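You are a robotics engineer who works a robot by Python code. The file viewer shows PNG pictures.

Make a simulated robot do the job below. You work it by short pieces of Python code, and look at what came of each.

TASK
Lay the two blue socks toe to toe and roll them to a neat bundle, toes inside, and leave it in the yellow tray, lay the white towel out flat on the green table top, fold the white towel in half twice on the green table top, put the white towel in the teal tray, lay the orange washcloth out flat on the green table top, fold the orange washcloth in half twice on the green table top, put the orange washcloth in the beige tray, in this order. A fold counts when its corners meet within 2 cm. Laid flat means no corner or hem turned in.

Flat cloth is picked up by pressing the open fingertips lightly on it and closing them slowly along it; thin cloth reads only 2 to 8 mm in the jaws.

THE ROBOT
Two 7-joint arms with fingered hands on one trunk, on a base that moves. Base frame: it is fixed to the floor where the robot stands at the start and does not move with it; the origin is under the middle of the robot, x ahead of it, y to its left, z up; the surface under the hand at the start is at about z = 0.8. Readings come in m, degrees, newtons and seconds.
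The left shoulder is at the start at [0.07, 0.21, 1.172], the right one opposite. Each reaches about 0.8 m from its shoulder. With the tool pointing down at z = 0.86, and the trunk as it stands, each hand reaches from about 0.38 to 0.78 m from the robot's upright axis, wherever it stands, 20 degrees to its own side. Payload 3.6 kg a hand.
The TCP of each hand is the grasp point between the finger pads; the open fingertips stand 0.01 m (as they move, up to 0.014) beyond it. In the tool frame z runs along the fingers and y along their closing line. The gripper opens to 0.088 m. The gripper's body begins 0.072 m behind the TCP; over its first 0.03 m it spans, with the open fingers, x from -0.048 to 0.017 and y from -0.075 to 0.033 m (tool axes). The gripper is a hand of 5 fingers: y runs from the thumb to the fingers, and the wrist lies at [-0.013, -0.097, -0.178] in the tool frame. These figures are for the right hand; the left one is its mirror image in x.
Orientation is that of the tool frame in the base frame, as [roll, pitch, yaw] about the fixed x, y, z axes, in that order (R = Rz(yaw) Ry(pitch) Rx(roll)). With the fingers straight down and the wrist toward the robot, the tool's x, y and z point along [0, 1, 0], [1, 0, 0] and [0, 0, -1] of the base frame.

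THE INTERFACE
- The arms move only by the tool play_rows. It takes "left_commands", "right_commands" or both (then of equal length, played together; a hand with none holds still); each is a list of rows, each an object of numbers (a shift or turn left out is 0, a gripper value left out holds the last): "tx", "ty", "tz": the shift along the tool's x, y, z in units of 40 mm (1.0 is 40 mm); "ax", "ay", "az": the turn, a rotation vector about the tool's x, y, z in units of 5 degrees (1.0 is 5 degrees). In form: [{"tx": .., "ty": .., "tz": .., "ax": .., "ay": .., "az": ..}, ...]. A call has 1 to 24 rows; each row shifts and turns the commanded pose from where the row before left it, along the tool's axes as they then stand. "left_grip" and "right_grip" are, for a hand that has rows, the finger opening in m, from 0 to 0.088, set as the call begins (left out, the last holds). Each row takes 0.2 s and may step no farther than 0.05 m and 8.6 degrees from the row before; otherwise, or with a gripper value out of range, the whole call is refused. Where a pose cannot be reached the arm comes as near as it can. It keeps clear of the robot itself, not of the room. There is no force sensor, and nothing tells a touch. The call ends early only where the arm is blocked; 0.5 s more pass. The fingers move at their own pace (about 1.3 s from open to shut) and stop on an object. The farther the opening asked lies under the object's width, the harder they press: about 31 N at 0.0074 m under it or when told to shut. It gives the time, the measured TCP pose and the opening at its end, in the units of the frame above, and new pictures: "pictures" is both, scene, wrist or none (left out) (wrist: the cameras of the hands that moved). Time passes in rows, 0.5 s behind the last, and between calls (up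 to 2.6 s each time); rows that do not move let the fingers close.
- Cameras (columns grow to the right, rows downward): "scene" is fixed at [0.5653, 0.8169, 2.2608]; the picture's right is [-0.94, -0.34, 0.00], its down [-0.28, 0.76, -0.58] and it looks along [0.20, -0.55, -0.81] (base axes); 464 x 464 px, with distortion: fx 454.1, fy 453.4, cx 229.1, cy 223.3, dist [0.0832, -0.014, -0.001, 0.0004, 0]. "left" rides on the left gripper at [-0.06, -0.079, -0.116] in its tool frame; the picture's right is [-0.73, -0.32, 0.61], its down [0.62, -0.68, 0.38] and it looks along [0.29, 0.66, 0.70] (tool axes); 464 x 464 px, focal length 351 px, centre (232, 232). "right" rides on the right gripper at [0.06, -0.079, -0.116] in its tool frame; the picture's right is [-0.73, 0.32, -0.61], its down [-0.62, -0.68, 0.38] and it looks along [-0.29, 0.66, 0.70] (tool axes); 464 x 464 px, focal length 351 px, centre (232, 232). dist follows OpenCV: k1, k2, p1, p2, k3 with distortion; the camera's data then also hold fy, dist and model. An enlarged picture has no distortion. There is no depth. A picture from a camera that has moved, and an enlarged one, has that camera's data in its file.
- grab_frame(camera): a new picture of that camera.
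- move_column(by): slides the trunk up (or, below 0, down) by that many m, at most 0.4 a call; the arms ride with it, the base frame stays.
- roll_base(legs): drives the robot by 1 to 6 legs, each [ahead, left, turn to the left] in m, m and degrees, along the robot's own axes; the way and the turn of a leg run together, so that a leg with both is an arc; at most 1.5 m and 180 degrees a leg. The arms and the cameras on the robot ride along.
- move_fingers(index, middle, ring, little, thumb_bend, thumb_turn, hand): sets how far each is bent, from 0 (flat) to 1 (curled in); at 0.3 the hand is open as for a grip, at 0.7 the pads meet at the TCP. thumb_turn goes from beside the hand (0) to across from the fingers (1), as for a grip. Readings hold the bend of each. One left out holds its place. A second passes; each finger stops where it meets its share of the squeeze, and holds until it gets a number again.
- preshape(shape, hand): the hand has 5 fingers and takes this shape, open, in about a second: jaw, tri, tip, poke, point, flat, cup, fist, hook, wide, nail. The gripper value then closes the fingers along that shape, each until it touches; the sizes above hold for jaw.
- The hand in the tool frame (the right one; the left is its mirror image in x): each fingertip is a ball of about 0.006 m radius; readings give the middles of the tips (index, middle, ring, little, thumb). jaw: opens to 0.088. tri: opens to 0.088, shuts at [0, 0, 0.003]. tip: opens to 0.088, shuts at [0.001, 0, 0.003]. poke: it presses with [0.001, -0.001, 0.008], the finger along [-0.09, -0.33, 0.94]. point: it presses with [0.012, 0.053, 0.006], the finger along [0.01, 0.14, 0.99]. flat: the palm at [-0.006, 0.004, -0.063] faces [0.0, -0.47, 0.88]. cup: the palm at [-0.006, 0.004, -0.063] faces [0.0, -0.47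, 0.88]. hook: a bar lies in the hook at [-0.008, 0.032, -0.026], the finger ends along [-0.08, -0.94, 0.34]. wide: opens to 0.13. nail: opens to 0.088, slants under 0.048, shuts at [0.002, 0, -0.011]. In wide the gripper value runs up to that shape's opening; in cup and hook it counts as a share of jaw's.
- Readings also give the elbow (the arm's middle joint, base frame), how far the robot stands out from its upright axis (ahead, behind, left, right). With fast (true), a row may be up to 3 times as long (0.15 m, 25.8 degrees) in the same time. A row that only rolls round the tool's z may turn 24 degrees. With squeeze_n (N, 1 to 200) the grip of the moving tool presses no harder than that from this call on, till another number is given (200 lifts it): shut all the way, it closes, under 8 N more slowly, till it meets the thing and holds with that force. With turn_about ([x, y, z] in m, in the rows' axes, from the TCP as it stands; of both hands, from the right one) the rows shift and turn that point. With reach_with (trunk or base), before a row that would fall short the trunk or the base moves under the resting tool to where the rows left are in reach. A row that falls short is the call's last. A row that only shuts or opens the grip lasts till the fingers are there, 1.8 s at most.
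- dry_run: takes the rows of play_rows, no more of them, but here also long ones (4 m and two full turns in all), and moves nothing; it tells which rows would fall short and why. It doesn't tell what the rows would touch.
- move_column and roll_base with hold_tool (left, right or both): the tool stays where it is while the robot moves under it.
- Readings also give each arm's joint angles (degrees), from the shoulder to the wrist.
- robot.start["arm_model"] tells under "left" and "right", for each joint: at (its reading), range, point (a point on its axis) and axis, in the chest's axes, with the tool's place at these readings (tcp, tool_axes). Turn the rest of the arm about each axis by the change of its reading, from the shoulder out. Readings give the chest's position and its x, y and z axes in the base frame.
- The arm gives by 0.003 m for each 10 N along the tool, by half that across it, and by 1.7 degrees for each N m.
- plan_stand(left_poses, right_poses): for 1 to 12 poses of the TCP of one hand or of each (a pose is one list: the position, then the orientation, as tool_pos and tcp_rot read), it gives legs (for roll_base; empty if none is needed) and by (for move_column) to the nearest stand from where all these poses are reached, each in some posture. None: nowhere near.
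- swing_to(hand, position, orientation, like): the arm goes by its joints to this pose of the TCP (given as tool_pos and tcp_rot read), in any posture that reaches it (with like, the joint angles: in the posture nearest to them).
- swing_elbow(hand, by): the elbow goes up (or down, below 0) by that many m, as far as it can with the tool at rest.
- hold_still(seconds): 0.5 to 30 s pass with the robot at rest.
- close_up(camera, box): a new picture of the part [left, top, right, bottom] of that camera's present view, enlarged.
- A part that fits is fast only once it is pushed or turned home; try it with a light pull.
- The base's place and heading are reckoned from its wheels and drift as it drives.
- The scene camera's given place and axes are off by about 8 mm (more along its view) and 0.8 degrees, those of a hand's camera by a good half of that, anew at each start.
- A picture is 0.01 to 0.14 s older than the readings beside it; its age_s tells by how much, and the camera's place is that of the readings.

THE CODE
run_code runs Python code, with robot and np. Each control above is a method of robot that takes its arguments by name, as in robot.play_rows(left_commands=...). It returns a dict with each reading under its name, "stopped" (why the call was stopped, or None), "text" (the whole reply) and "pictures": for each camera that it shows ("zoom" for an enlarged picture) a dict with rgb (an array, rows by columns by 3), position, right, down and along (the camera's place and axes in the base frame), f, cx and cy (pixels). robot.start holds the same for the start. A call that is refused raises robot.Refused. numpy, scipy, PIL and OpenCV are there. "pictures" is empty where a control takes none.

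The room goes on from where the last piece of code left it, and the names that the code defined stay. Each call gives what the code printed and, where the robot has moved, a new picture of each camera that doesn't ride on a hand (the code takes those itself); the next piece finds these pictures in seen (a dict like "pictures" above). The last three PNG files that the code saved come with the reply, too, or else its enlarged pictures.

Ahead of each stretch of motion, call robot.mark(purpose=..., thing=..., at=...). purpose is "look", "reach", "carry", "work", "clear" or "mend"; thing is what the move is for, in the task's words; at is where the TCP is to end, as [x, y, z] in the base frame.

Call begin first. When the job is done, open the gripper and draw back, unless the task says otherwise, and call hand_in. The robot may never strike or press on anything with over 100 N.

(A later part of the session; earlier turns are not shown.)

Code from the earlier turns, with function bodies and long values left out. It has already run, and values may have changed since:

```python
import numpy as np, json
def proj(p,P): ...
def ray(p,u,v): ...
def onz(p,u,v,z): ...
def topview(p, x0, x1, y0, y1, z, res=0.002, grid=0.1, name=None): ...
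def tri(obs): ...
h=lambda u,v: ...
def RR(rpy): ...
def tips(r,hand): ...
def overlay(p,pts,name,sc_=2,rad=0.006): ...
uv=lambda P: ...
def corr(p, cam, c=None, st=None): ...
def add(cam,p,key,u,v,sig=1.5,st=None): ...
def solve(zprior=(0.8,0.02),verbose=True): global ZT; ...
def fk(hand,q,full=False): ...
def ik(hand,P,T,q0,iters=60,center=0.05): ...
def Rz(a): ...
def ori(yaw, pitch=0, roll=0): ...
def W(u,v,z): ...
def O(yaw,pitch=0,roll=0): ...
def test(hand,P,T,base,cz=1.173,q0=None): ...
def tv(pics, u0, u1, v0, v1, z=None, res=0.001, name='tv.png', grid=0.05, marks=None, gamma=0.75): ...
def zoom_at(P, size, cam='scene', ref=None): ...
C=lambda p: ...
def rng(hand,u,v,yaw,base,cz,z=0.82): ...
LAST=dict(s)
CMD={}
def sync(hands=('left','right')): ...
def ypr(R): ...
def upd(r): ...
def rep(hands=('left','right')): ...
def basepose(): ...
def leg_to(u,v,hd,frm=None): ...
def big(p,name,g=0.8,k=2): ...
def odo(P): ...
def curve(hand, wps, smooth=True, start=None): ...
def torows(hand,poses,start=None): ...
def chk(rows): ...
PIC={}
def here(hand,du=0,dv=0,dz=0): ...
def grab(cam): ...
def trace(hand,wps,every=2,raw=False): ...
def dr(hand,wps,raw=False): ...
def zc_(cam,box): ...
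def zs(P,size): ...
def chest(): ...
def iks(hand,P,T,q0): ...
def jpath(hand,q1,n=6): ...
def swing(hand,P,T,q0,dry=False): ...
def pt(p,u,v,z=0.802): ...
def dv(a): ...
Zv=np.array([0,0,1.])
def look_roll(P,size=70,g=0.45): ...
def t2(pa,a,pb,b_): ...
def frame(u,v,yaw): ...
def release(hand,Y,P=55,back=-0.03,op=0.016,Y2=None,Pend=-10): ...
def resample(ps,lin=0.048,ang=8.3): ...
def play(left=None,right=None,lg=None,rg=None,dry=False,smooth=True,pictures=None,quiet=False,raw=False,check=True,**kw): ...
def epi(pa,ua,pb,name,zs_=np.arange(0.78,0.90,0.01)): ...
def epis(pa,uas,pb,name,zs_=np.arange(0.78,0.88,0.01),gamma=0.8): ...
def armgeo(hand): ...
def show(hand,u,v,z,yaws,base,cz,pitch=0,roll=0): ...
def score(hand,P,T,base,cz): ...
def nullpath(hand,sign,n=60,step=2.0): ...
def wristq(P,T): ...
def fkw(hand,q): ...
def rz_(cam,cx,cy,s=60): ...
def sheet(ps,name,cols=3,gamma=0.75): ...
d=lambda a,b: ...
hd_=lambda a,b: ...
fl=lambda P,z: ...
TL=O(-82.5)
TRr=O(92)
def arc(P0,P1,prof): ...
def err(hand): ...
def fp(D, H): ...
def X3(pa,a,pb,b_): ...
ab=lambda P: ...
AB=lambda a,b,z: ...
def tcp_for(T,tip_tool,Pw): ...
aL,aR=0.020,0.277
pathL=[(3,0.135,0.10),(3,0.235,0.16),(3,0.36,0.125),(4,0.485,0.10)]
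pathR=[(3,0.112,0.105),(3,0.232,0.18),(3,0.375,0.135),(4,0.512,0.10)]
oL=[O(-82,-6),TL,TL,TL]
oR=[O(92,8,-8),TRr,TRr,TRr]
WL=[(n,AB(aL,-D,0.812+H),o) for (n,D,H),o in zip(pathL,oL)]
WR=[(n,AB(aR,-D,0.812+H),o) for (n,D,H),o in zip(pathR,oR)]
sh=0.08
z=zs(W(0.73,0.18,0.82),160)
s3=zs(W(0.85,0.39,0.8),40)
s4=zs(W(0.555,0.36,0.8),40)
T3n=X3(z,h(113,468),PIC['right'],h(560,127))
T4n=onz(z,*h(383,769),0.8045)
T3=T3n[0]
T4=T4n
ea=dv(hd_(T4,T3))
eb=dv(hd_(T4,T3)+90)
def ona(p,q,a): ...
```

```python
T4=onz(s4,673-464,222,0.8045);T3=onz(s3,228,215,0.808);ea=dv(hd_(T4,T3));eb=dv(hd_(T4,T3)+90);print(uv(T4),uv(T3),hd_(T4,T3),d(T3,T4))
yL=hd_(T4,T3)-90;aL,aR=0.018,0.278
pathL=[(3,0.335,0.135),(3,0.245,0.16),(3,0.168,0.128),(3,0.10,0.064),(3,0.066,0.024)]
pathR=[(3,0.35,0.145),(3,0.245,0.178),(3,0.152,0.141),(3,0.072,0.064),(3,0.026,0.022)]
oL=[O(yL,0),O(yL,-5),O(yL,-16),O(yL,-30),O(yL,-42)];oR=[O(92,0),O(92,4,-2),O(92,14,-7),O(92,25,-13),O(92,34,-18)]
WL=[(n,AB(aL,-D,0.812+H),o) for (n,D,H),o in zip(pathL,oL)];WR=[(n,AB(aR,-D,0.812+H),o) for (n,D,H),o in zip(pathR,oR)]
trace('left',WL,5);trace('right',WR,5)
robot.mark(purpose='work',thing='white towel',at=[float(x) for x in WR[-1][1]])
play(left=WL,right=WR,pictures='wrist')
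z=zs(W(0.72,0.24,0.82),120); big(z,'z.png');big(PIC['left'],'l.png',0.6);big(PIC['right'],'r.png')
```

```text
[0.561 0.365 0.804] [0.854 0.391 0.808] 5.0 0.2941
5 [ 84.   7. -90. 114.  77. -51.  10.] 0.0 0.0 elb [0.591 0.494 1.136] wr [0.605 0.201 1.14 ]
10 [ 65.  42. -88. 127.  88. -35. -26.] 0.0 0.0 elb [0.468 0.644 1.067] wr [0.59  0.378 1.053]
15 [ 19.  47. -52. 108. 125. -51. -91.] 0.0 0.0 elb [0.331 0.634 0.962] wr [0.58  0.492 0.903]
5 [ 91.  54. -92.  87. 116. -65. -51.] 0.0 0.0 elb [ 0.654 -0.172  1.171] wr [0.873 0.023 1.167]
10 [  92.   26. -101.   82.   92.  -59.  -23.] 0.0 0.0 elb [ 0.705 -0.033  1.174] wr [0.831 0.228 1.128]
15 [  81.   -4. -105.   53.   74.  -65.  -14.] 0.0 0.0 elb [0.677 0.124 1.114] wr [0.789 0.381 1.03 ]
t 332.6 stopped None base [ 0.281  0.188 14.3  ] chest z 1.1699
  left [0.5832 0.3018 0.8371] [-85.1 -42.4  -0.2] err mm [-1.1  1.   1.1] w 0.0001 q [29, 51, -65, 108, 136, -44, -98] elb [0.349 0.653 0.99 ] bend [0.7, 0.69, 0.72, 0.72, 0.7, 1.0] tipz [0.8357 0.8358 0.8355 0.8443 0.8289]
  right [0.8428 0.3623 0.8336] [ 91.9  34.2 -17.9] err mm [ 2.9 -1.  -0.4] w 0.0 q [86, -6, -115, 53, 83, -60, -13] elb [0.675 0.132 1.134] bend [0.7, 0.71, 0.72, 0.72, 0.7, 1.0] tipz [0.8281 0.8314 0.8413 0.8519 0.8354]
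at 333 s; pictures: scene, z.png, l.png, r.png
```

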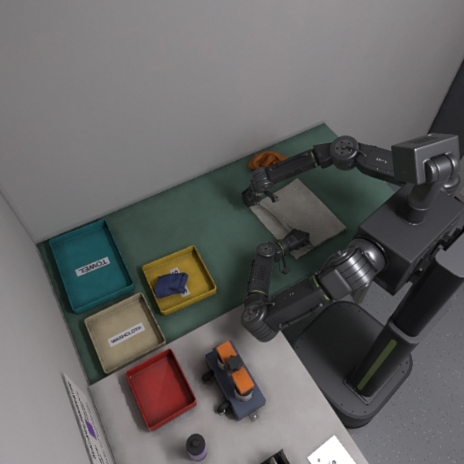

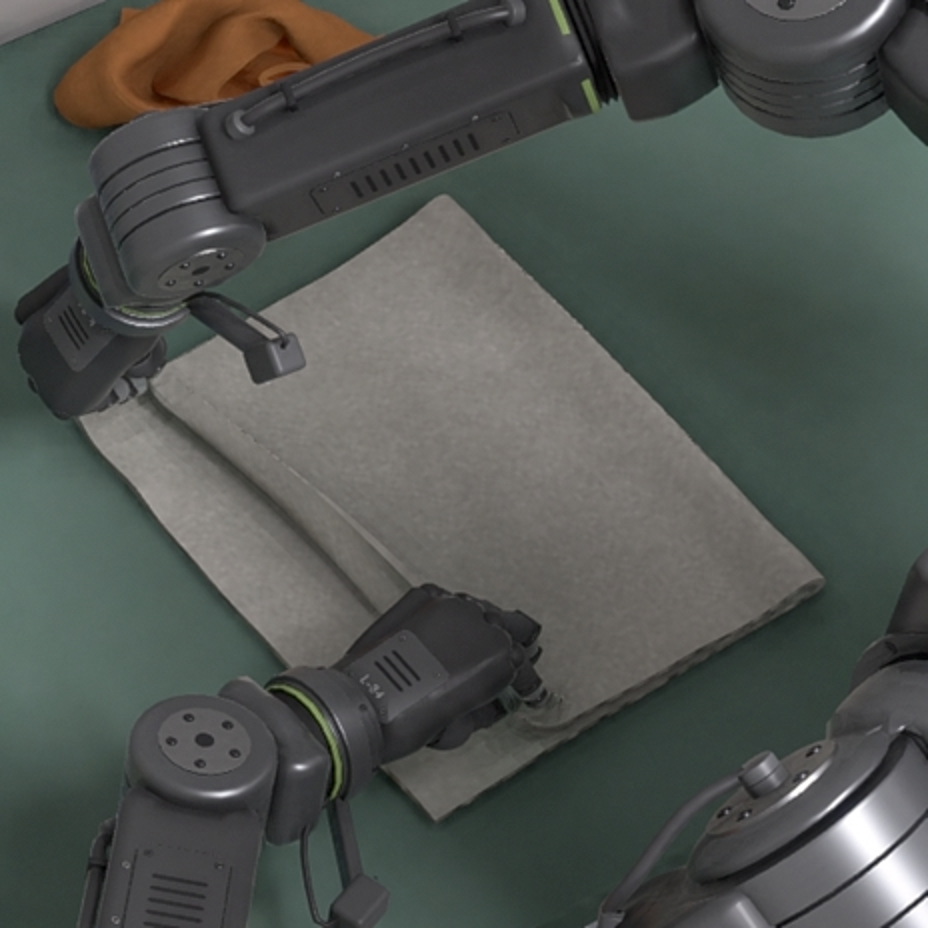

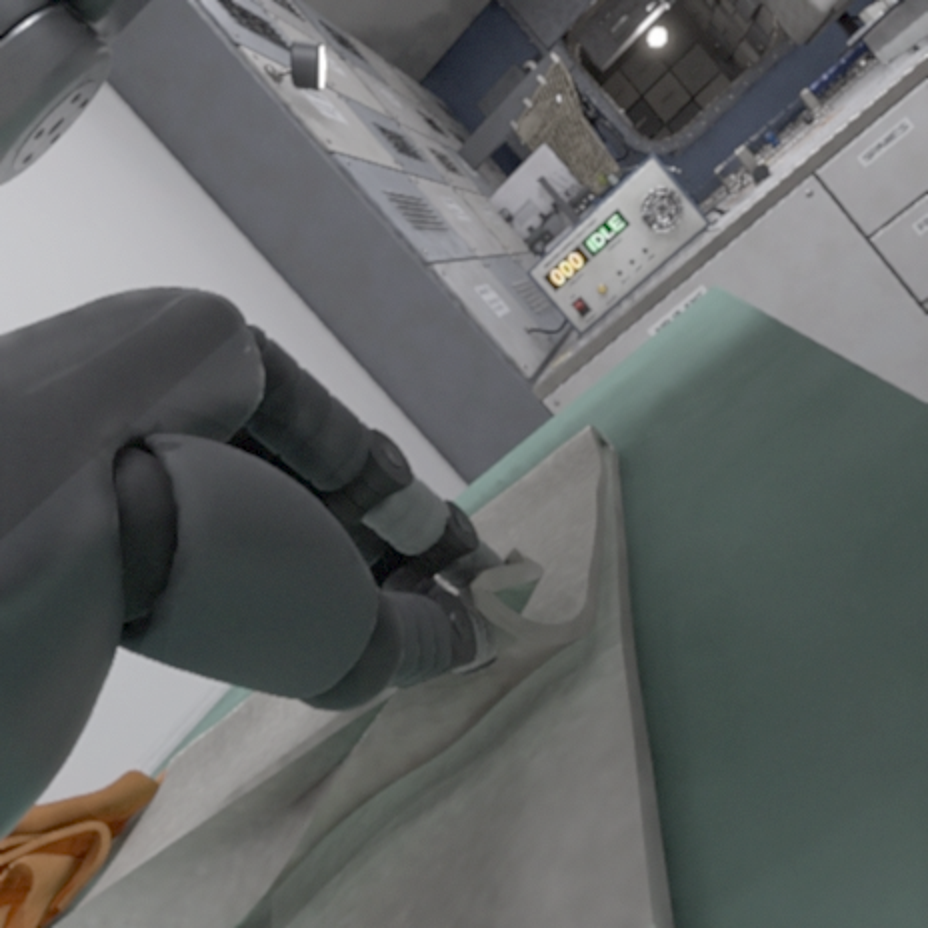

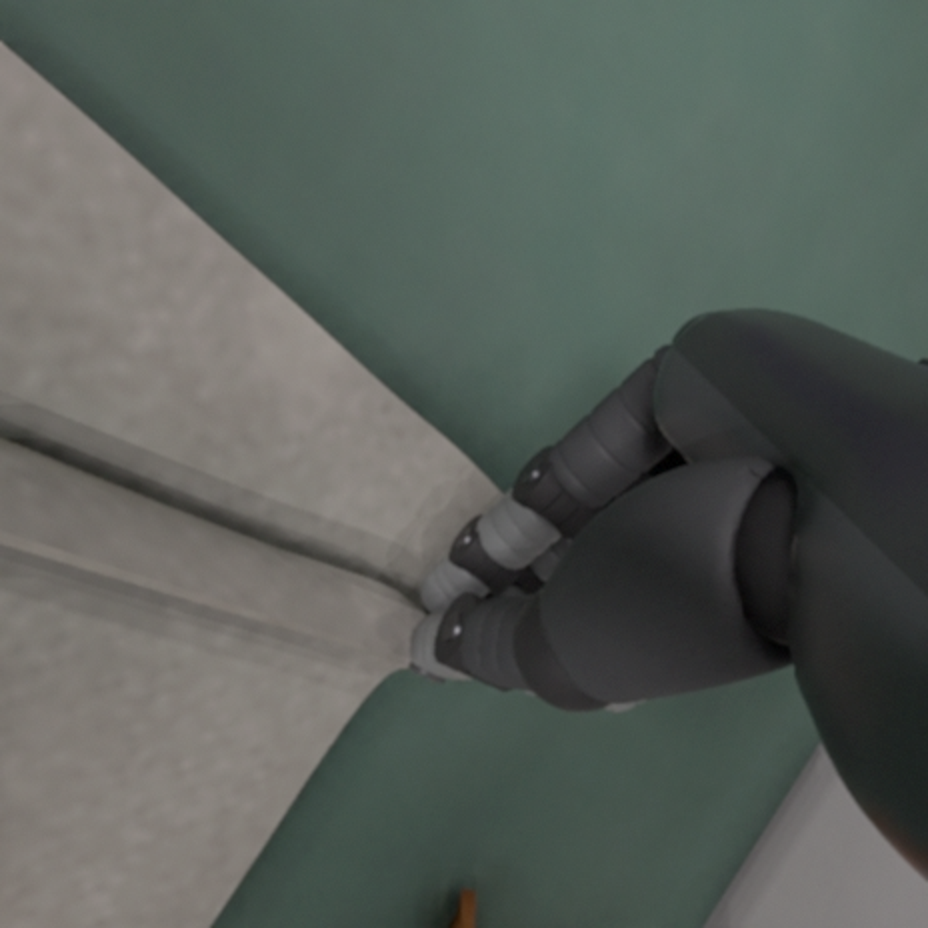

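```python
pl=PIC['left'];pr=PIC['right']
def fold_rep(z,near,others,t4):
    print('T4',ab(onz(z,*h(*t4),0.8045)),'near',ab(onz(z,*h(*near),0.811)),[ab(onz(z,*h(*q),0.815))[:2] for q in others])
fold_rep(z,(824,582),[(444,194),(530,272),(640,392),(750,507)],(436,820))
print('base',[ab(onz(z,*h(*q),0.811))[:2] for q in [(160,398),(250,480),(380,610)]],'hem',[ab(onz(z,*h(*q),0.826))[:2] for q in [(165,375),(270,455),(410,580)]])
print('R base',[ab(onz(pr,*h(*q),0.814))[:2] for q in [(380,580),(200,510),(0,437)]],'hem',[ab(onz(pr,*h(*q),0.826))[:2] for q in [(380,672),(200,615),(0,548)]])
sM=zs(W(0.57,0.24,0.81),66);big(sM,'sM.png',0.55)
sF=zs(W(0.78,0.35,0.82),50);big(sF,'sF.png',0.6)
zl=zc_('left',[170,200,370,400]);big(zl,'l.png',0.6)
```

```text
T4 (0.0004, -0.0003, 0.8045) near (-0.0034, -0.2437, 0.811) [(0.3002, -0.2462), (0.2318, -0.2493), (0.1376, -0.2444), (0.0503, -0.2418)]
base [(0.2768, -0.0394), (0.2084, -0.0459), (0.108, -0.0506)] hem [(0.2785, -0.0429), (0.2069, -0.0562), (0.1065, -0.0664)]
R base [(0.2712, -0.0301), (0.2285, -0.0367), (0.1953, -0.0425)] hem [(0.2763, -0.0451), (0.2355, -0.0506), (0.2031, -0.0544)]
at 333 s; pictures: sM.png, sF.png, l.png
```

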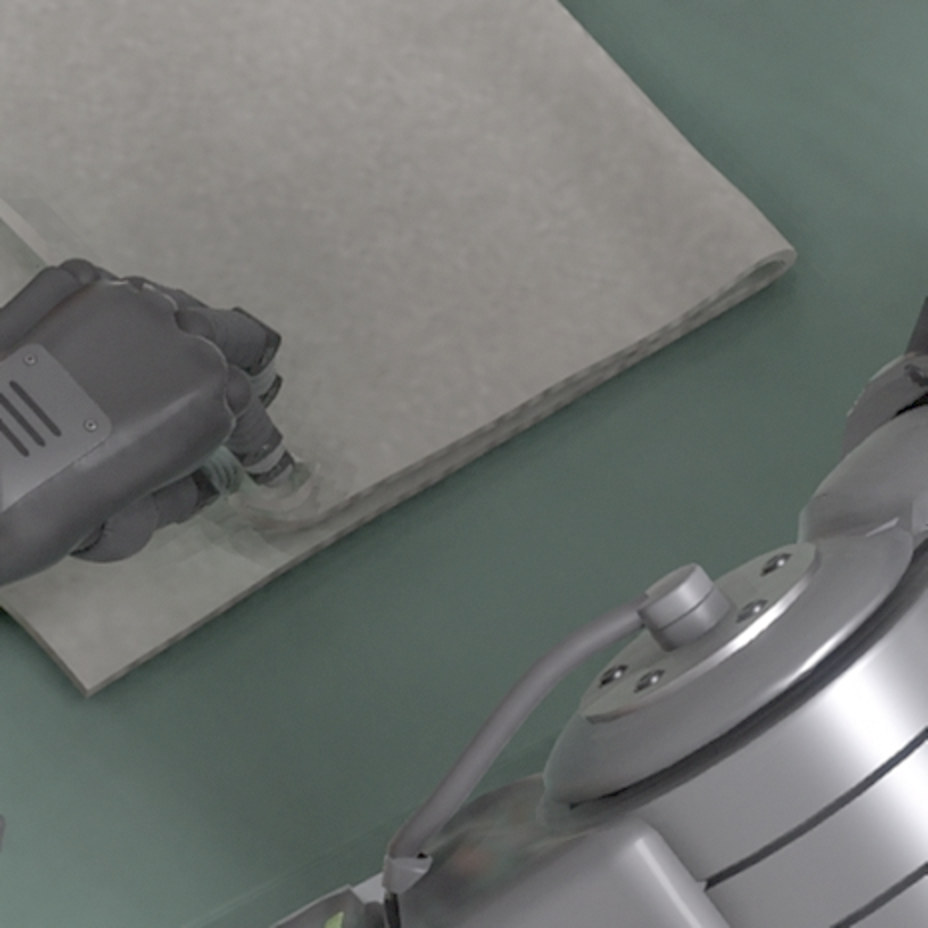

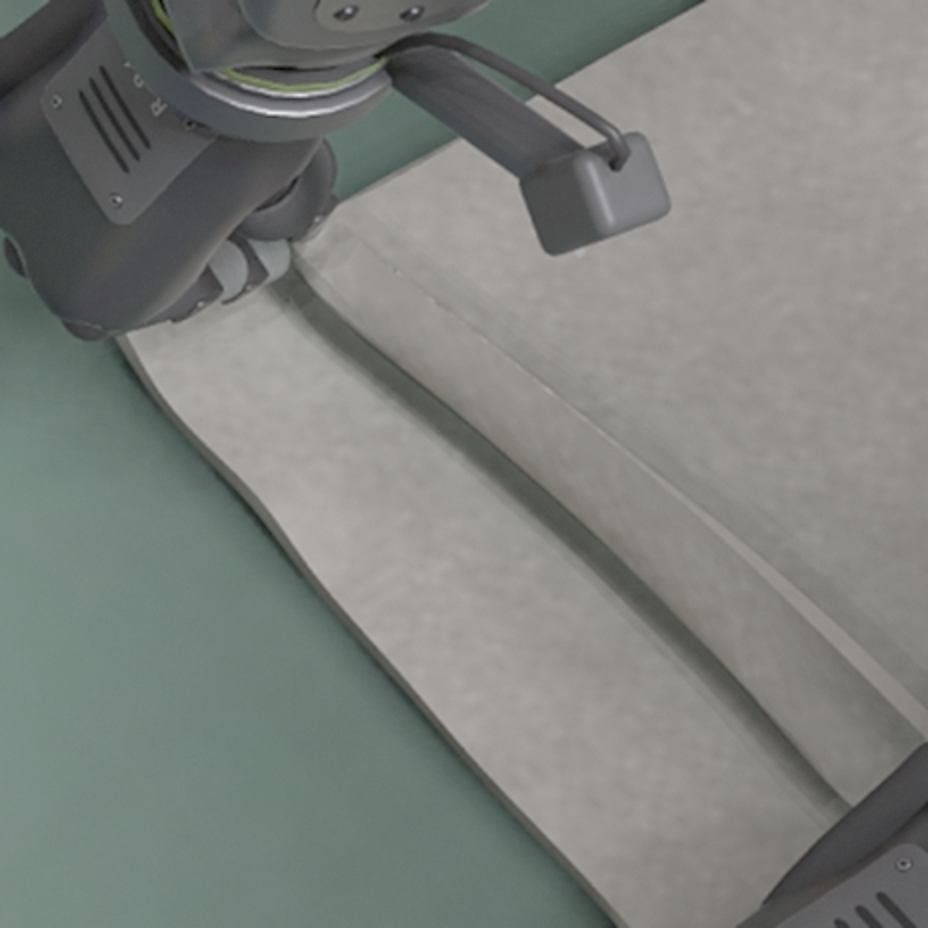

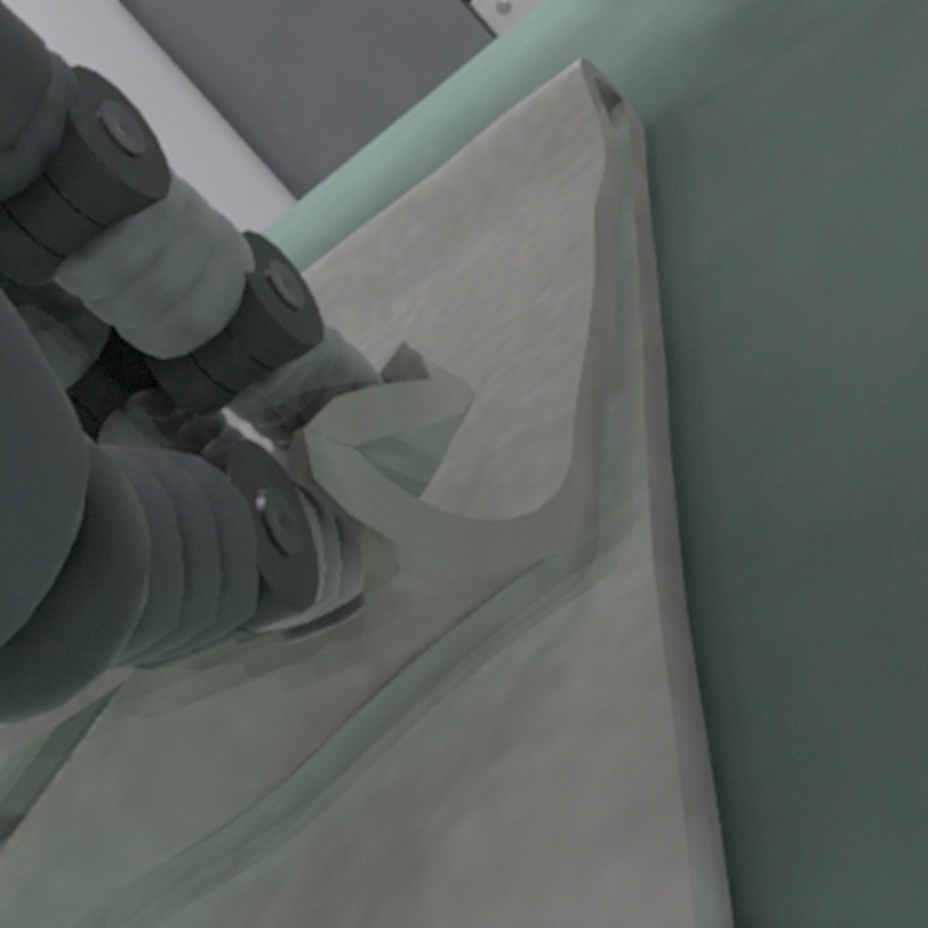

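```python
TL5=O(yL,-44);TR5=O(92,36,-18)
WL=[(3,AB(aL+0.001,-0.049,0.831),TL5)];WR=[(3,AB(aR-0.002,-0.012,0.831),TR5)]
play(left=WL,right=WR,pictures='wrist')
z=zs(W(0.72,0.24,0.82),120); big(z,'z.png');zl=zc_('left',[170,200,370,400]);big(zl,'l.png',0.6);big(PIC['right'],'r.png')
```

```text
t 333.7 stopped None base [ 0.281  0.188 14.3  ] chest z 1.1685
  left [0.5817 0.3197 0.8327] [-85.2 -44.1  -0.1] err mm [-2.2  1.9  1.7] w 0.0001 q [26, 52, -62, 106, 139, -48, -102] elb [0.34  0.655 0.991] bend [0.7, 0.69, 0.72, 0.72, 0.7, 1.0] tipz [0.8314 0.8316 0.8311 0.8397 0.825 ]
  right [0.8369 0.3772 0.8297] [ 91.9  35.7 -18.1] err mm [ 0.2  0.1 -1.3] w 0.0 q [82, -9, -110, 46, 79, -64, -15] elb [0.666 0.148 1.118] bend [0.7, 0.71, 0.72, 0.72, 0.7, 1.0] tipz [0.8242 0.8276 0.8375 0.848  0.8317]
at 334 s; pictures: scene, z.png, l.png, r.png
```

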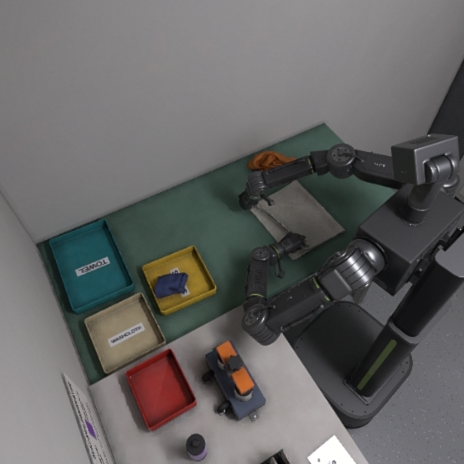

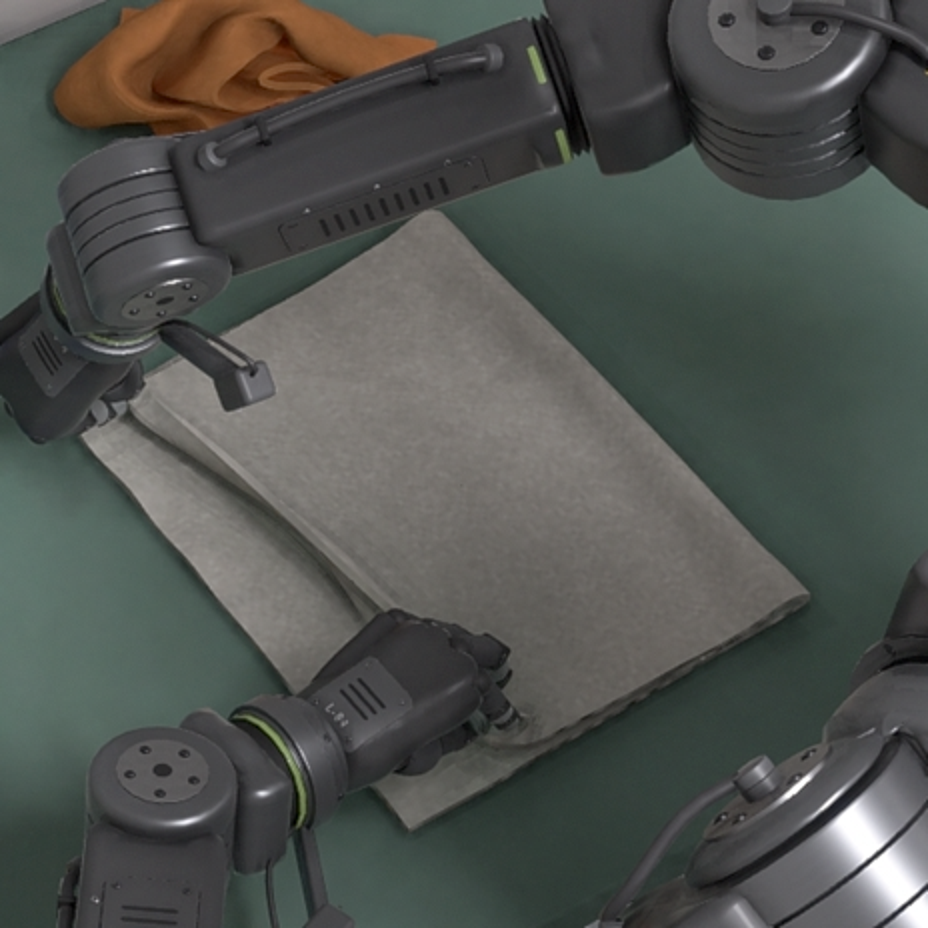

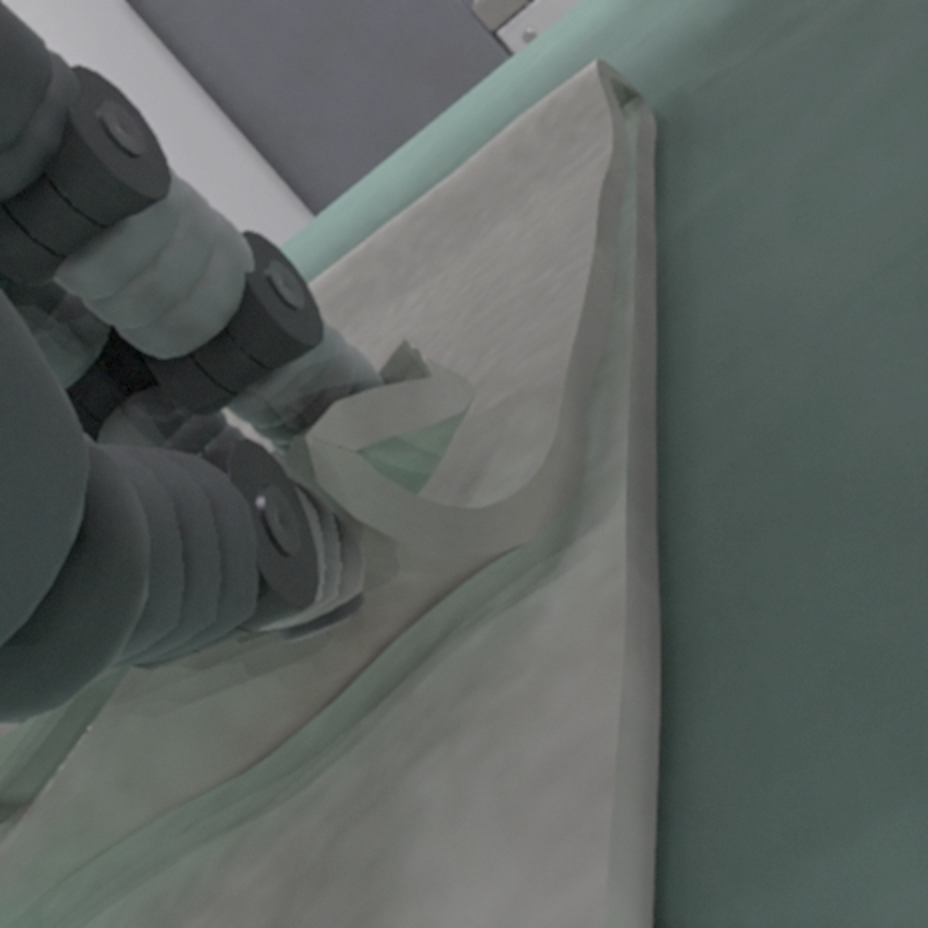

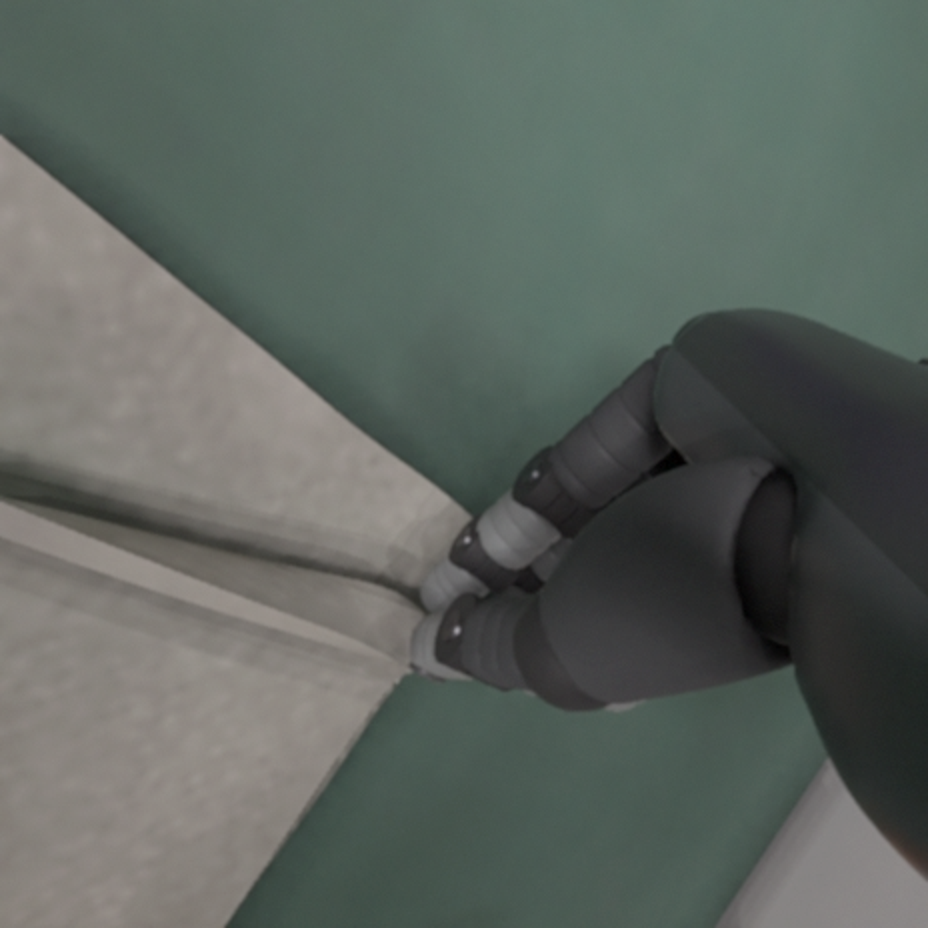

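```python
fold_rep(z,(809,598),[(436,207),(530,303),(640,418),(750,535)],(410,830))
PL=CMD['left'][0];PR=CMD['right'][0]
WL=[(2,PL+0.001*Zv,TL5),(2,PL+0.03*eb+0.018*Zv,O(yL,-42)),(4,PL+0.04*eb+0.085*Zv+0.01*ea,O(yL+5,-15))]
WR=[(2,PR+0.001*Zv,TR5),(2,PR+0.022*eb+0.02*Zv,O(92,32,-18)),(4,PR+0.025*eb+0.085*Zv,O(88,8,-8))]
robot.mark(purpose='clear',thing='white towel',at=[float(x) for x in WR[-1][1]])
play(left=WL,right=WR,lg=0.024,rg=0.024,pictures='wrist')
z=zs(W(0.72,0.26,0.82),120); big(z,'z.png');big(grab('left'),'l.png',0.6);big(grab('right'),'r.png')
```

```text
T4 (0.0031, 0.0134, 0.8045) near (-0.0064, -0.2309, 0.811) [(0.2954, -0.2368), (0.2154, -0.2357), (0.1247, -0.2333), (0.0372, -0.2301)]
t 336.8 stopped None base [ 0.281  0.188 14.3  ] chest z 1.1658
  left [0.5922 0.3591 0.9156] [-80.3 -14.9  -0.2] err mm [ 1.9  0.5 -0.4] w 0.0243 q [55, 63, -72, 128, 104, -47, -46] elb [0.364 0.697 1.078] bend [0.6, 0.59, 0.6, 0.59, 0.59, 1.0] tipz [0.9166 0.9183 0.9202 0.9302 0.9074]
  right [0.8359 0.4032 0.9155] [88.1  8.1 -8.1] err mm [ 1.4  1.2 -0.5] w 0.0248 q [79, 8, -83, 65, 79, -60, -20] elb [0.692 0.067 1.11 ] bend [0.59, 0.59, 0.59, 0.59, 0.59, 1.0] tipz [0.9097 0.9111 0.9162 0.928  0.917 ]
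at 337 s; pictures: scene, z.png, l.png, r.png
```

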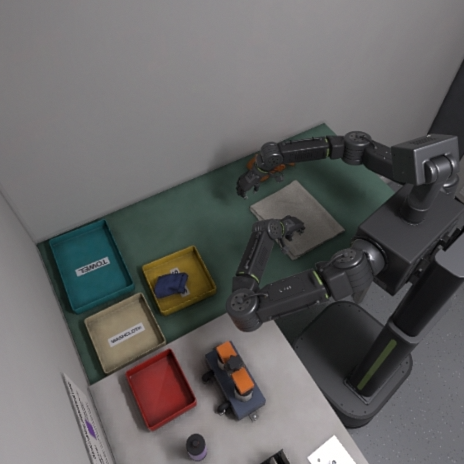

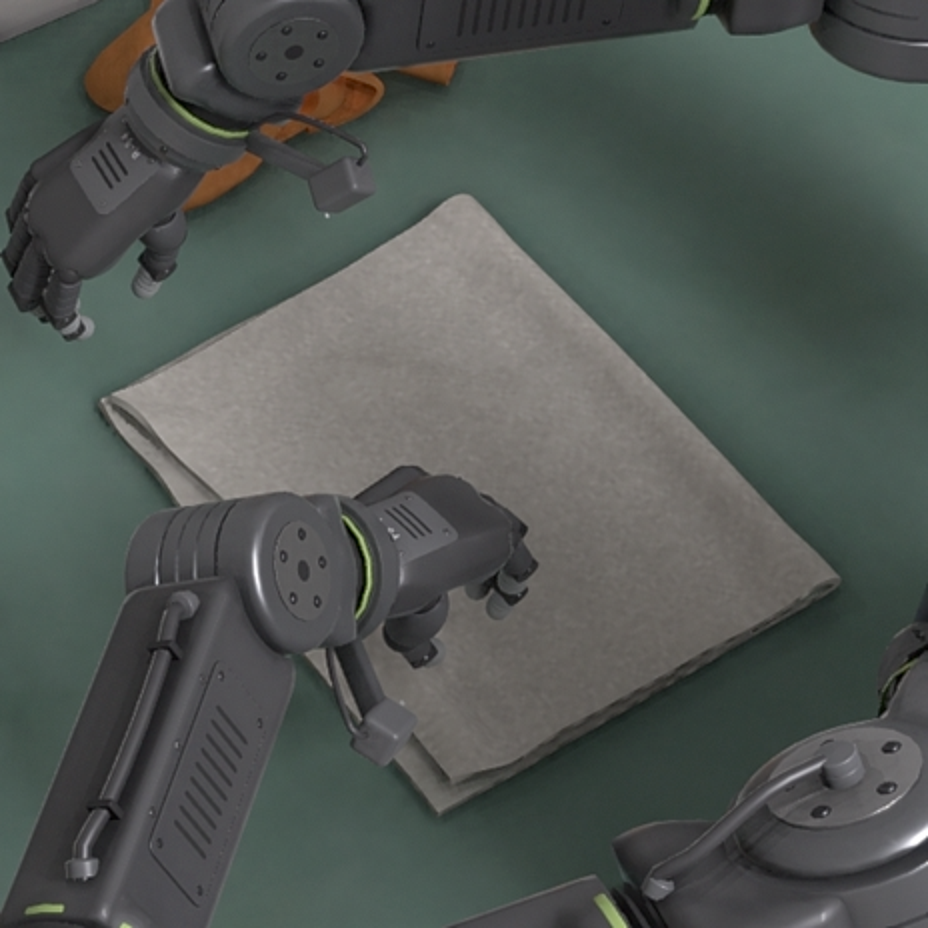

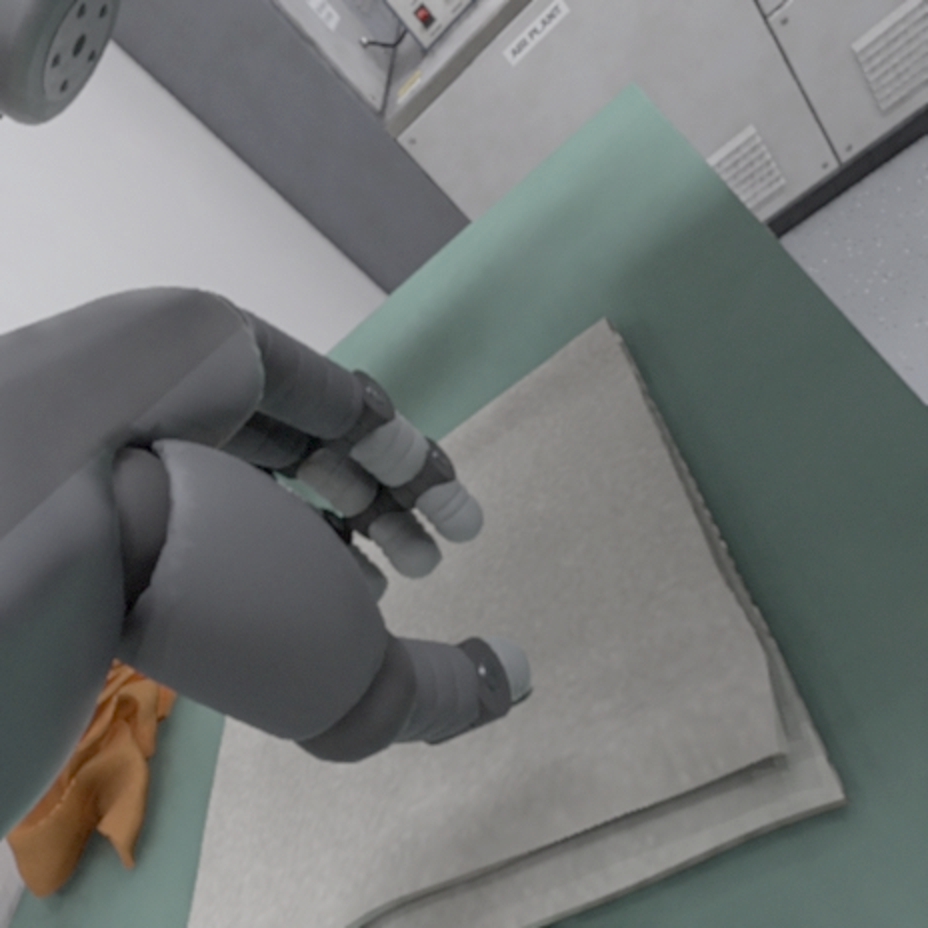

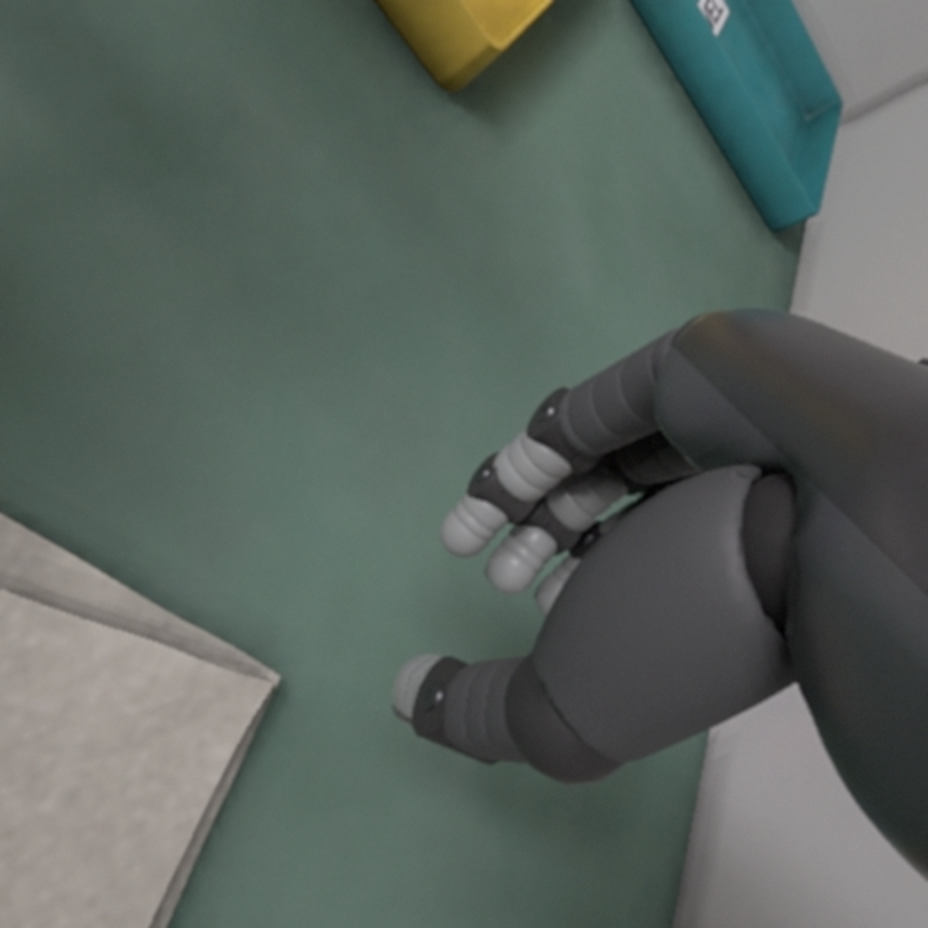

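```python
zl=zc_('left',[345,320,445,420]);zr=zc_('right',[70,280,170,380])
sN=zs(W(0.565,0.365,0.81),30);sF=zs(W(0.85,0.39,0.81),30)
sheet([zl,sN,zr,sF],'s.png',2,0.6)
tv([z],0.5,0.92,0.05,0.47,z=0.808,res=0.0005,grid=0.05,name='tv.png')
```

```text
at 337 s; pictures: s.png, tv.png
```

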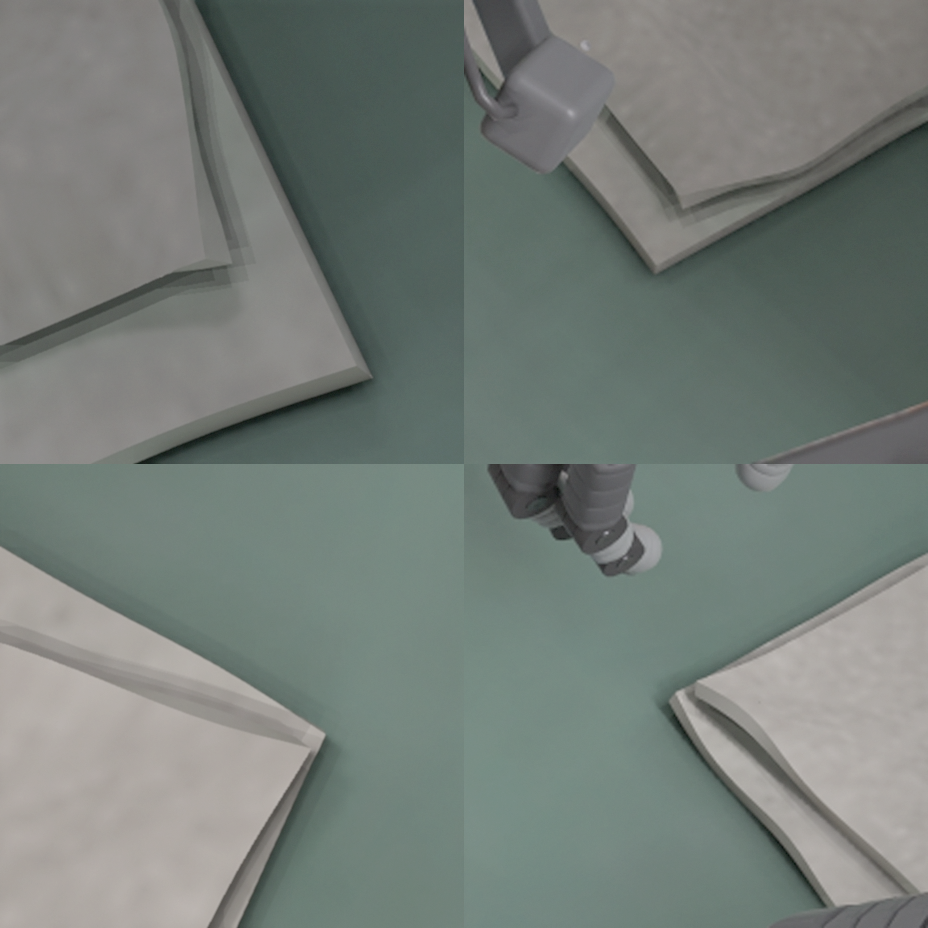

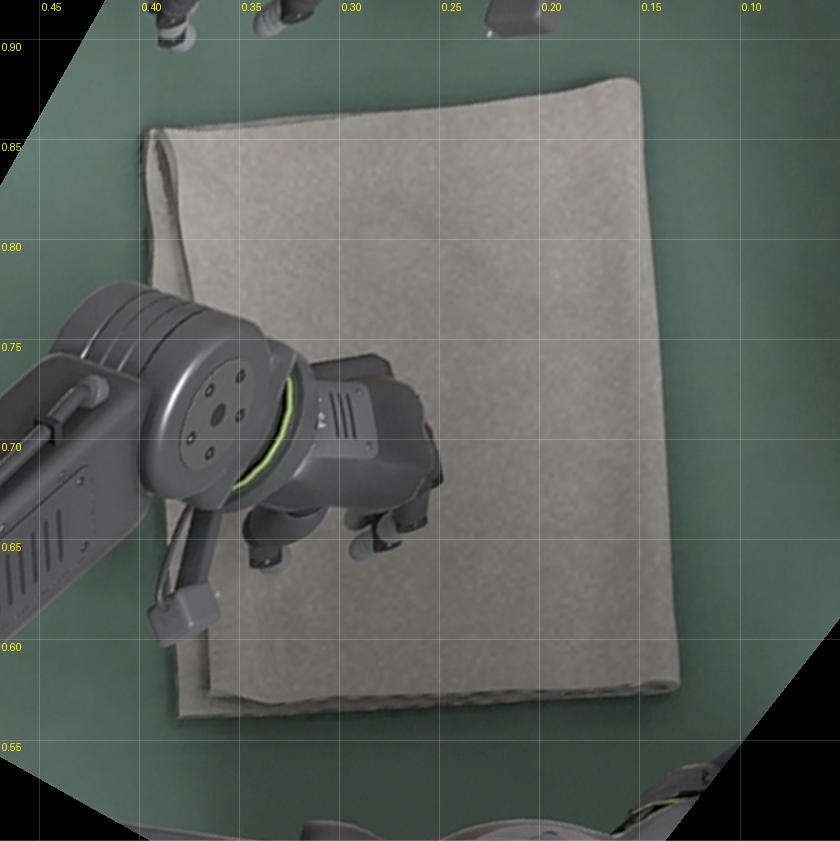

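```python
R_={}
R_['T4']=X3(zl,(365,371),sN,(656-464,268))
R_['T1']=X3(zl,(218,261),sN,(684-464,202))
R_['T3']=X3(zr,(325,736-464),sF,(677-464,692-464))
R_['T2']=X3(zr,(311,750-464),sF,(697-464,684-464))
T4=R_['T4'][0];T3=R_['T3'][0];ea=dv(hd_(T4,T3));eb=dv(hd_(T4,T3)+90)
for k,(X,e) in R_.items():print(k,uv(X),ab(X),e)
print(np.linalg.norm(R_['T1'][0]-T4),np.linalg.norm(R_['T2'][0]-T3))
print('mid hem',[ab(onz(PIC['left'],*h(*q),0.8095)) for q in [(600,826),(430,893)]],[ab(onz(PIC['left'],*h(*q),0.804)) for q in [(700,850),(540,918)]])
fold_rep(z,(840,580),[(468,193),(560,293),(670,404),(780,521)],(440,812))
```

```text
T4 [0.562 0.38  0.806] (0.0, 0.0, 0.8061) 0.0003
T1 [0.569 0.369 0.817] (0.0065, -0.0115, 0.8171) 0.0001
T3 [0.852 0.395 0.811] (0.2901, -0.0, 0.8113) 0.0004
T2 [0.849 0.392 0.816] (0.2866, -0.0035, 0.8164) 0.0002
0.017190113437671083 0.007107038764492571
mid hem [(0.0681, -0.0169, 0.8095), (0.1385, -0.0192, 0.8095)] [(0.0421, -0.003, 0.804), (0.0984, -0.0018, 0.804)]
T4 (0.0013, -0.0018, 0.8045) near (-0.0003, -0.247, 0.811) [(0.2994, -0.2418), (0.2179, -0.2407), (0.1292, -0.243), (0.0417, -0.2428)]
at 337 s; pictures: none, as the robot has not moved
```

```python
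bL,bR=-0.027,-0.222
keys=[(0.263,0.813,9),(0.263,0.813,17),(0.17,0.90,-15),(0.075,0.87,-42),(0.058,0.843,-52)]
for base in [(0.10,0.24,3),(0.14,0.24,3),(0.17,0.24,3),(0.20,0.24,3)]:
  for cz in (1.08,1.17):
    out=[]
    for a,zz,p in keys:
        sl=score('left',AB(a,bL,zz),O(3,p),base,cz);sr=score('right',AB(a,bR,zz),O(3,p),base,cz)
        out.append('%d/%.2f,%d/%.2f'%(sl[0],sl[1],sr[0],sr[1]))
    print(base,cz,out,sl[2])
```

```text
(0.1, 0.24, 3) 1.08 ['999/0.61,999/0.61', '999/0.64,999/0.63', '42/0.45,41/0.44', '77/0.34,73/0.33', '79/0.35,76/0.34'] [0.357 0.637 0.937]
(0.1, 0.24, 3) 1.17 ['999/0.63,999/0.63', '999/0.65,999/0.65', '41/0.46,39/0.46', '59/0.38,55/0.38', '65/0.41,61/0.40'] [0.286 0.61  0.94 ]
(0.14, 0.24, 3) 1.08 ['46/0.57,45/0.57', '999/0.60,999/0.60', '47/0.41,45/0.40', '83/0.30,80/0.30', '86/0.32,83/0.31'] [0.391 0.643 0.936]
(0.14, 0.24, 3) 1.17 ['41/0.59,40/0.59', '999/0.61,999/0.61', '46/0.42,45/0.42', '69/0.36,60/0.35', '70/0.38,67/0.38'] [0.313 0.622 0.942]
(0.17, 0.24, 3) 1.08 ['44/0.54,43/0.54', '53/0.57,53/0.57', '50/0.38,49/0.38', '88/0.28,86/0.28', '92/0.30,89/0.29'] [0.419 0.645 0.936]
(0.17, 0.24, 3) 1.17 ['37/0.56,37/0.56', '48/0.59,47/0.58', '51/0.40,50/0.39', '67/0.33,64/0.33', '75/0.37,72/0.36'] [0.336 0.63  0.944]
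(0.2, 0.24, 3) 1.08 ['43/0.51,42/0.51', '50/0.54,50/0.54', '54/0.35,53/0.35', '94/0.26,92/0.25', '98/0.28,96/0.28'] [0.451 0.643 0.936]
(0.2, 0.24, 3) 1.17 ['36/0.53,36/0.53', '43/0.56,43/0.56', '55/0.37,54/0.37', '71/0.32,69/0.31', '81/0.35,71/0.35'] [0.363 0.636 0.948]
at 337 s; pictures: none, as the robot has not moved
```

```python
rep()
print(basepose())
ps=grab('scene'); pl=grab('left'); pr=grab('right')
big(ps,'s.png'); big(pl,'l.png'); big(pr,'r.png')
```

```text
t 336.8 stopped None base [ 0.281  0.188 14.3  ] chest z 1.1658
  left [0.5922 0.3591 0.9156] [-80.3 -14.9  -0.2] err mm [ 1.9  0.5 -0.4] w 0.0243 q [55, 63, -72, 128, 104, -47, -46] elb [0.364 0.697 1.078] bend [0.6, 0.59, 0.6, 0.59, 0.59, 1.0] tipz [0.9166 0.9183 0.9202 0.9302 0.9074]
  right [0.8359 0.4032 0.9155] [88.1  8.1 -8.1] err mm [ 1.4  1.2 -0.5] w 0.0248 q [79, 8, -83, 65, 79, -60, -20] elb [0.692 0.067 1.11 ] bend [0.59, 0.59, 0.59, 0.59, 0.59, 1.0] tipz [0.9097 0.9111 0.9162 0.928  0.917 ]
[ 0.28067217  0.18838671 14.3       ]
<lambda> (P, z)
<lambda> (a, b, z)
<lambda> (P)
at 337 s; pictures: s.png, l.png, r.png
```

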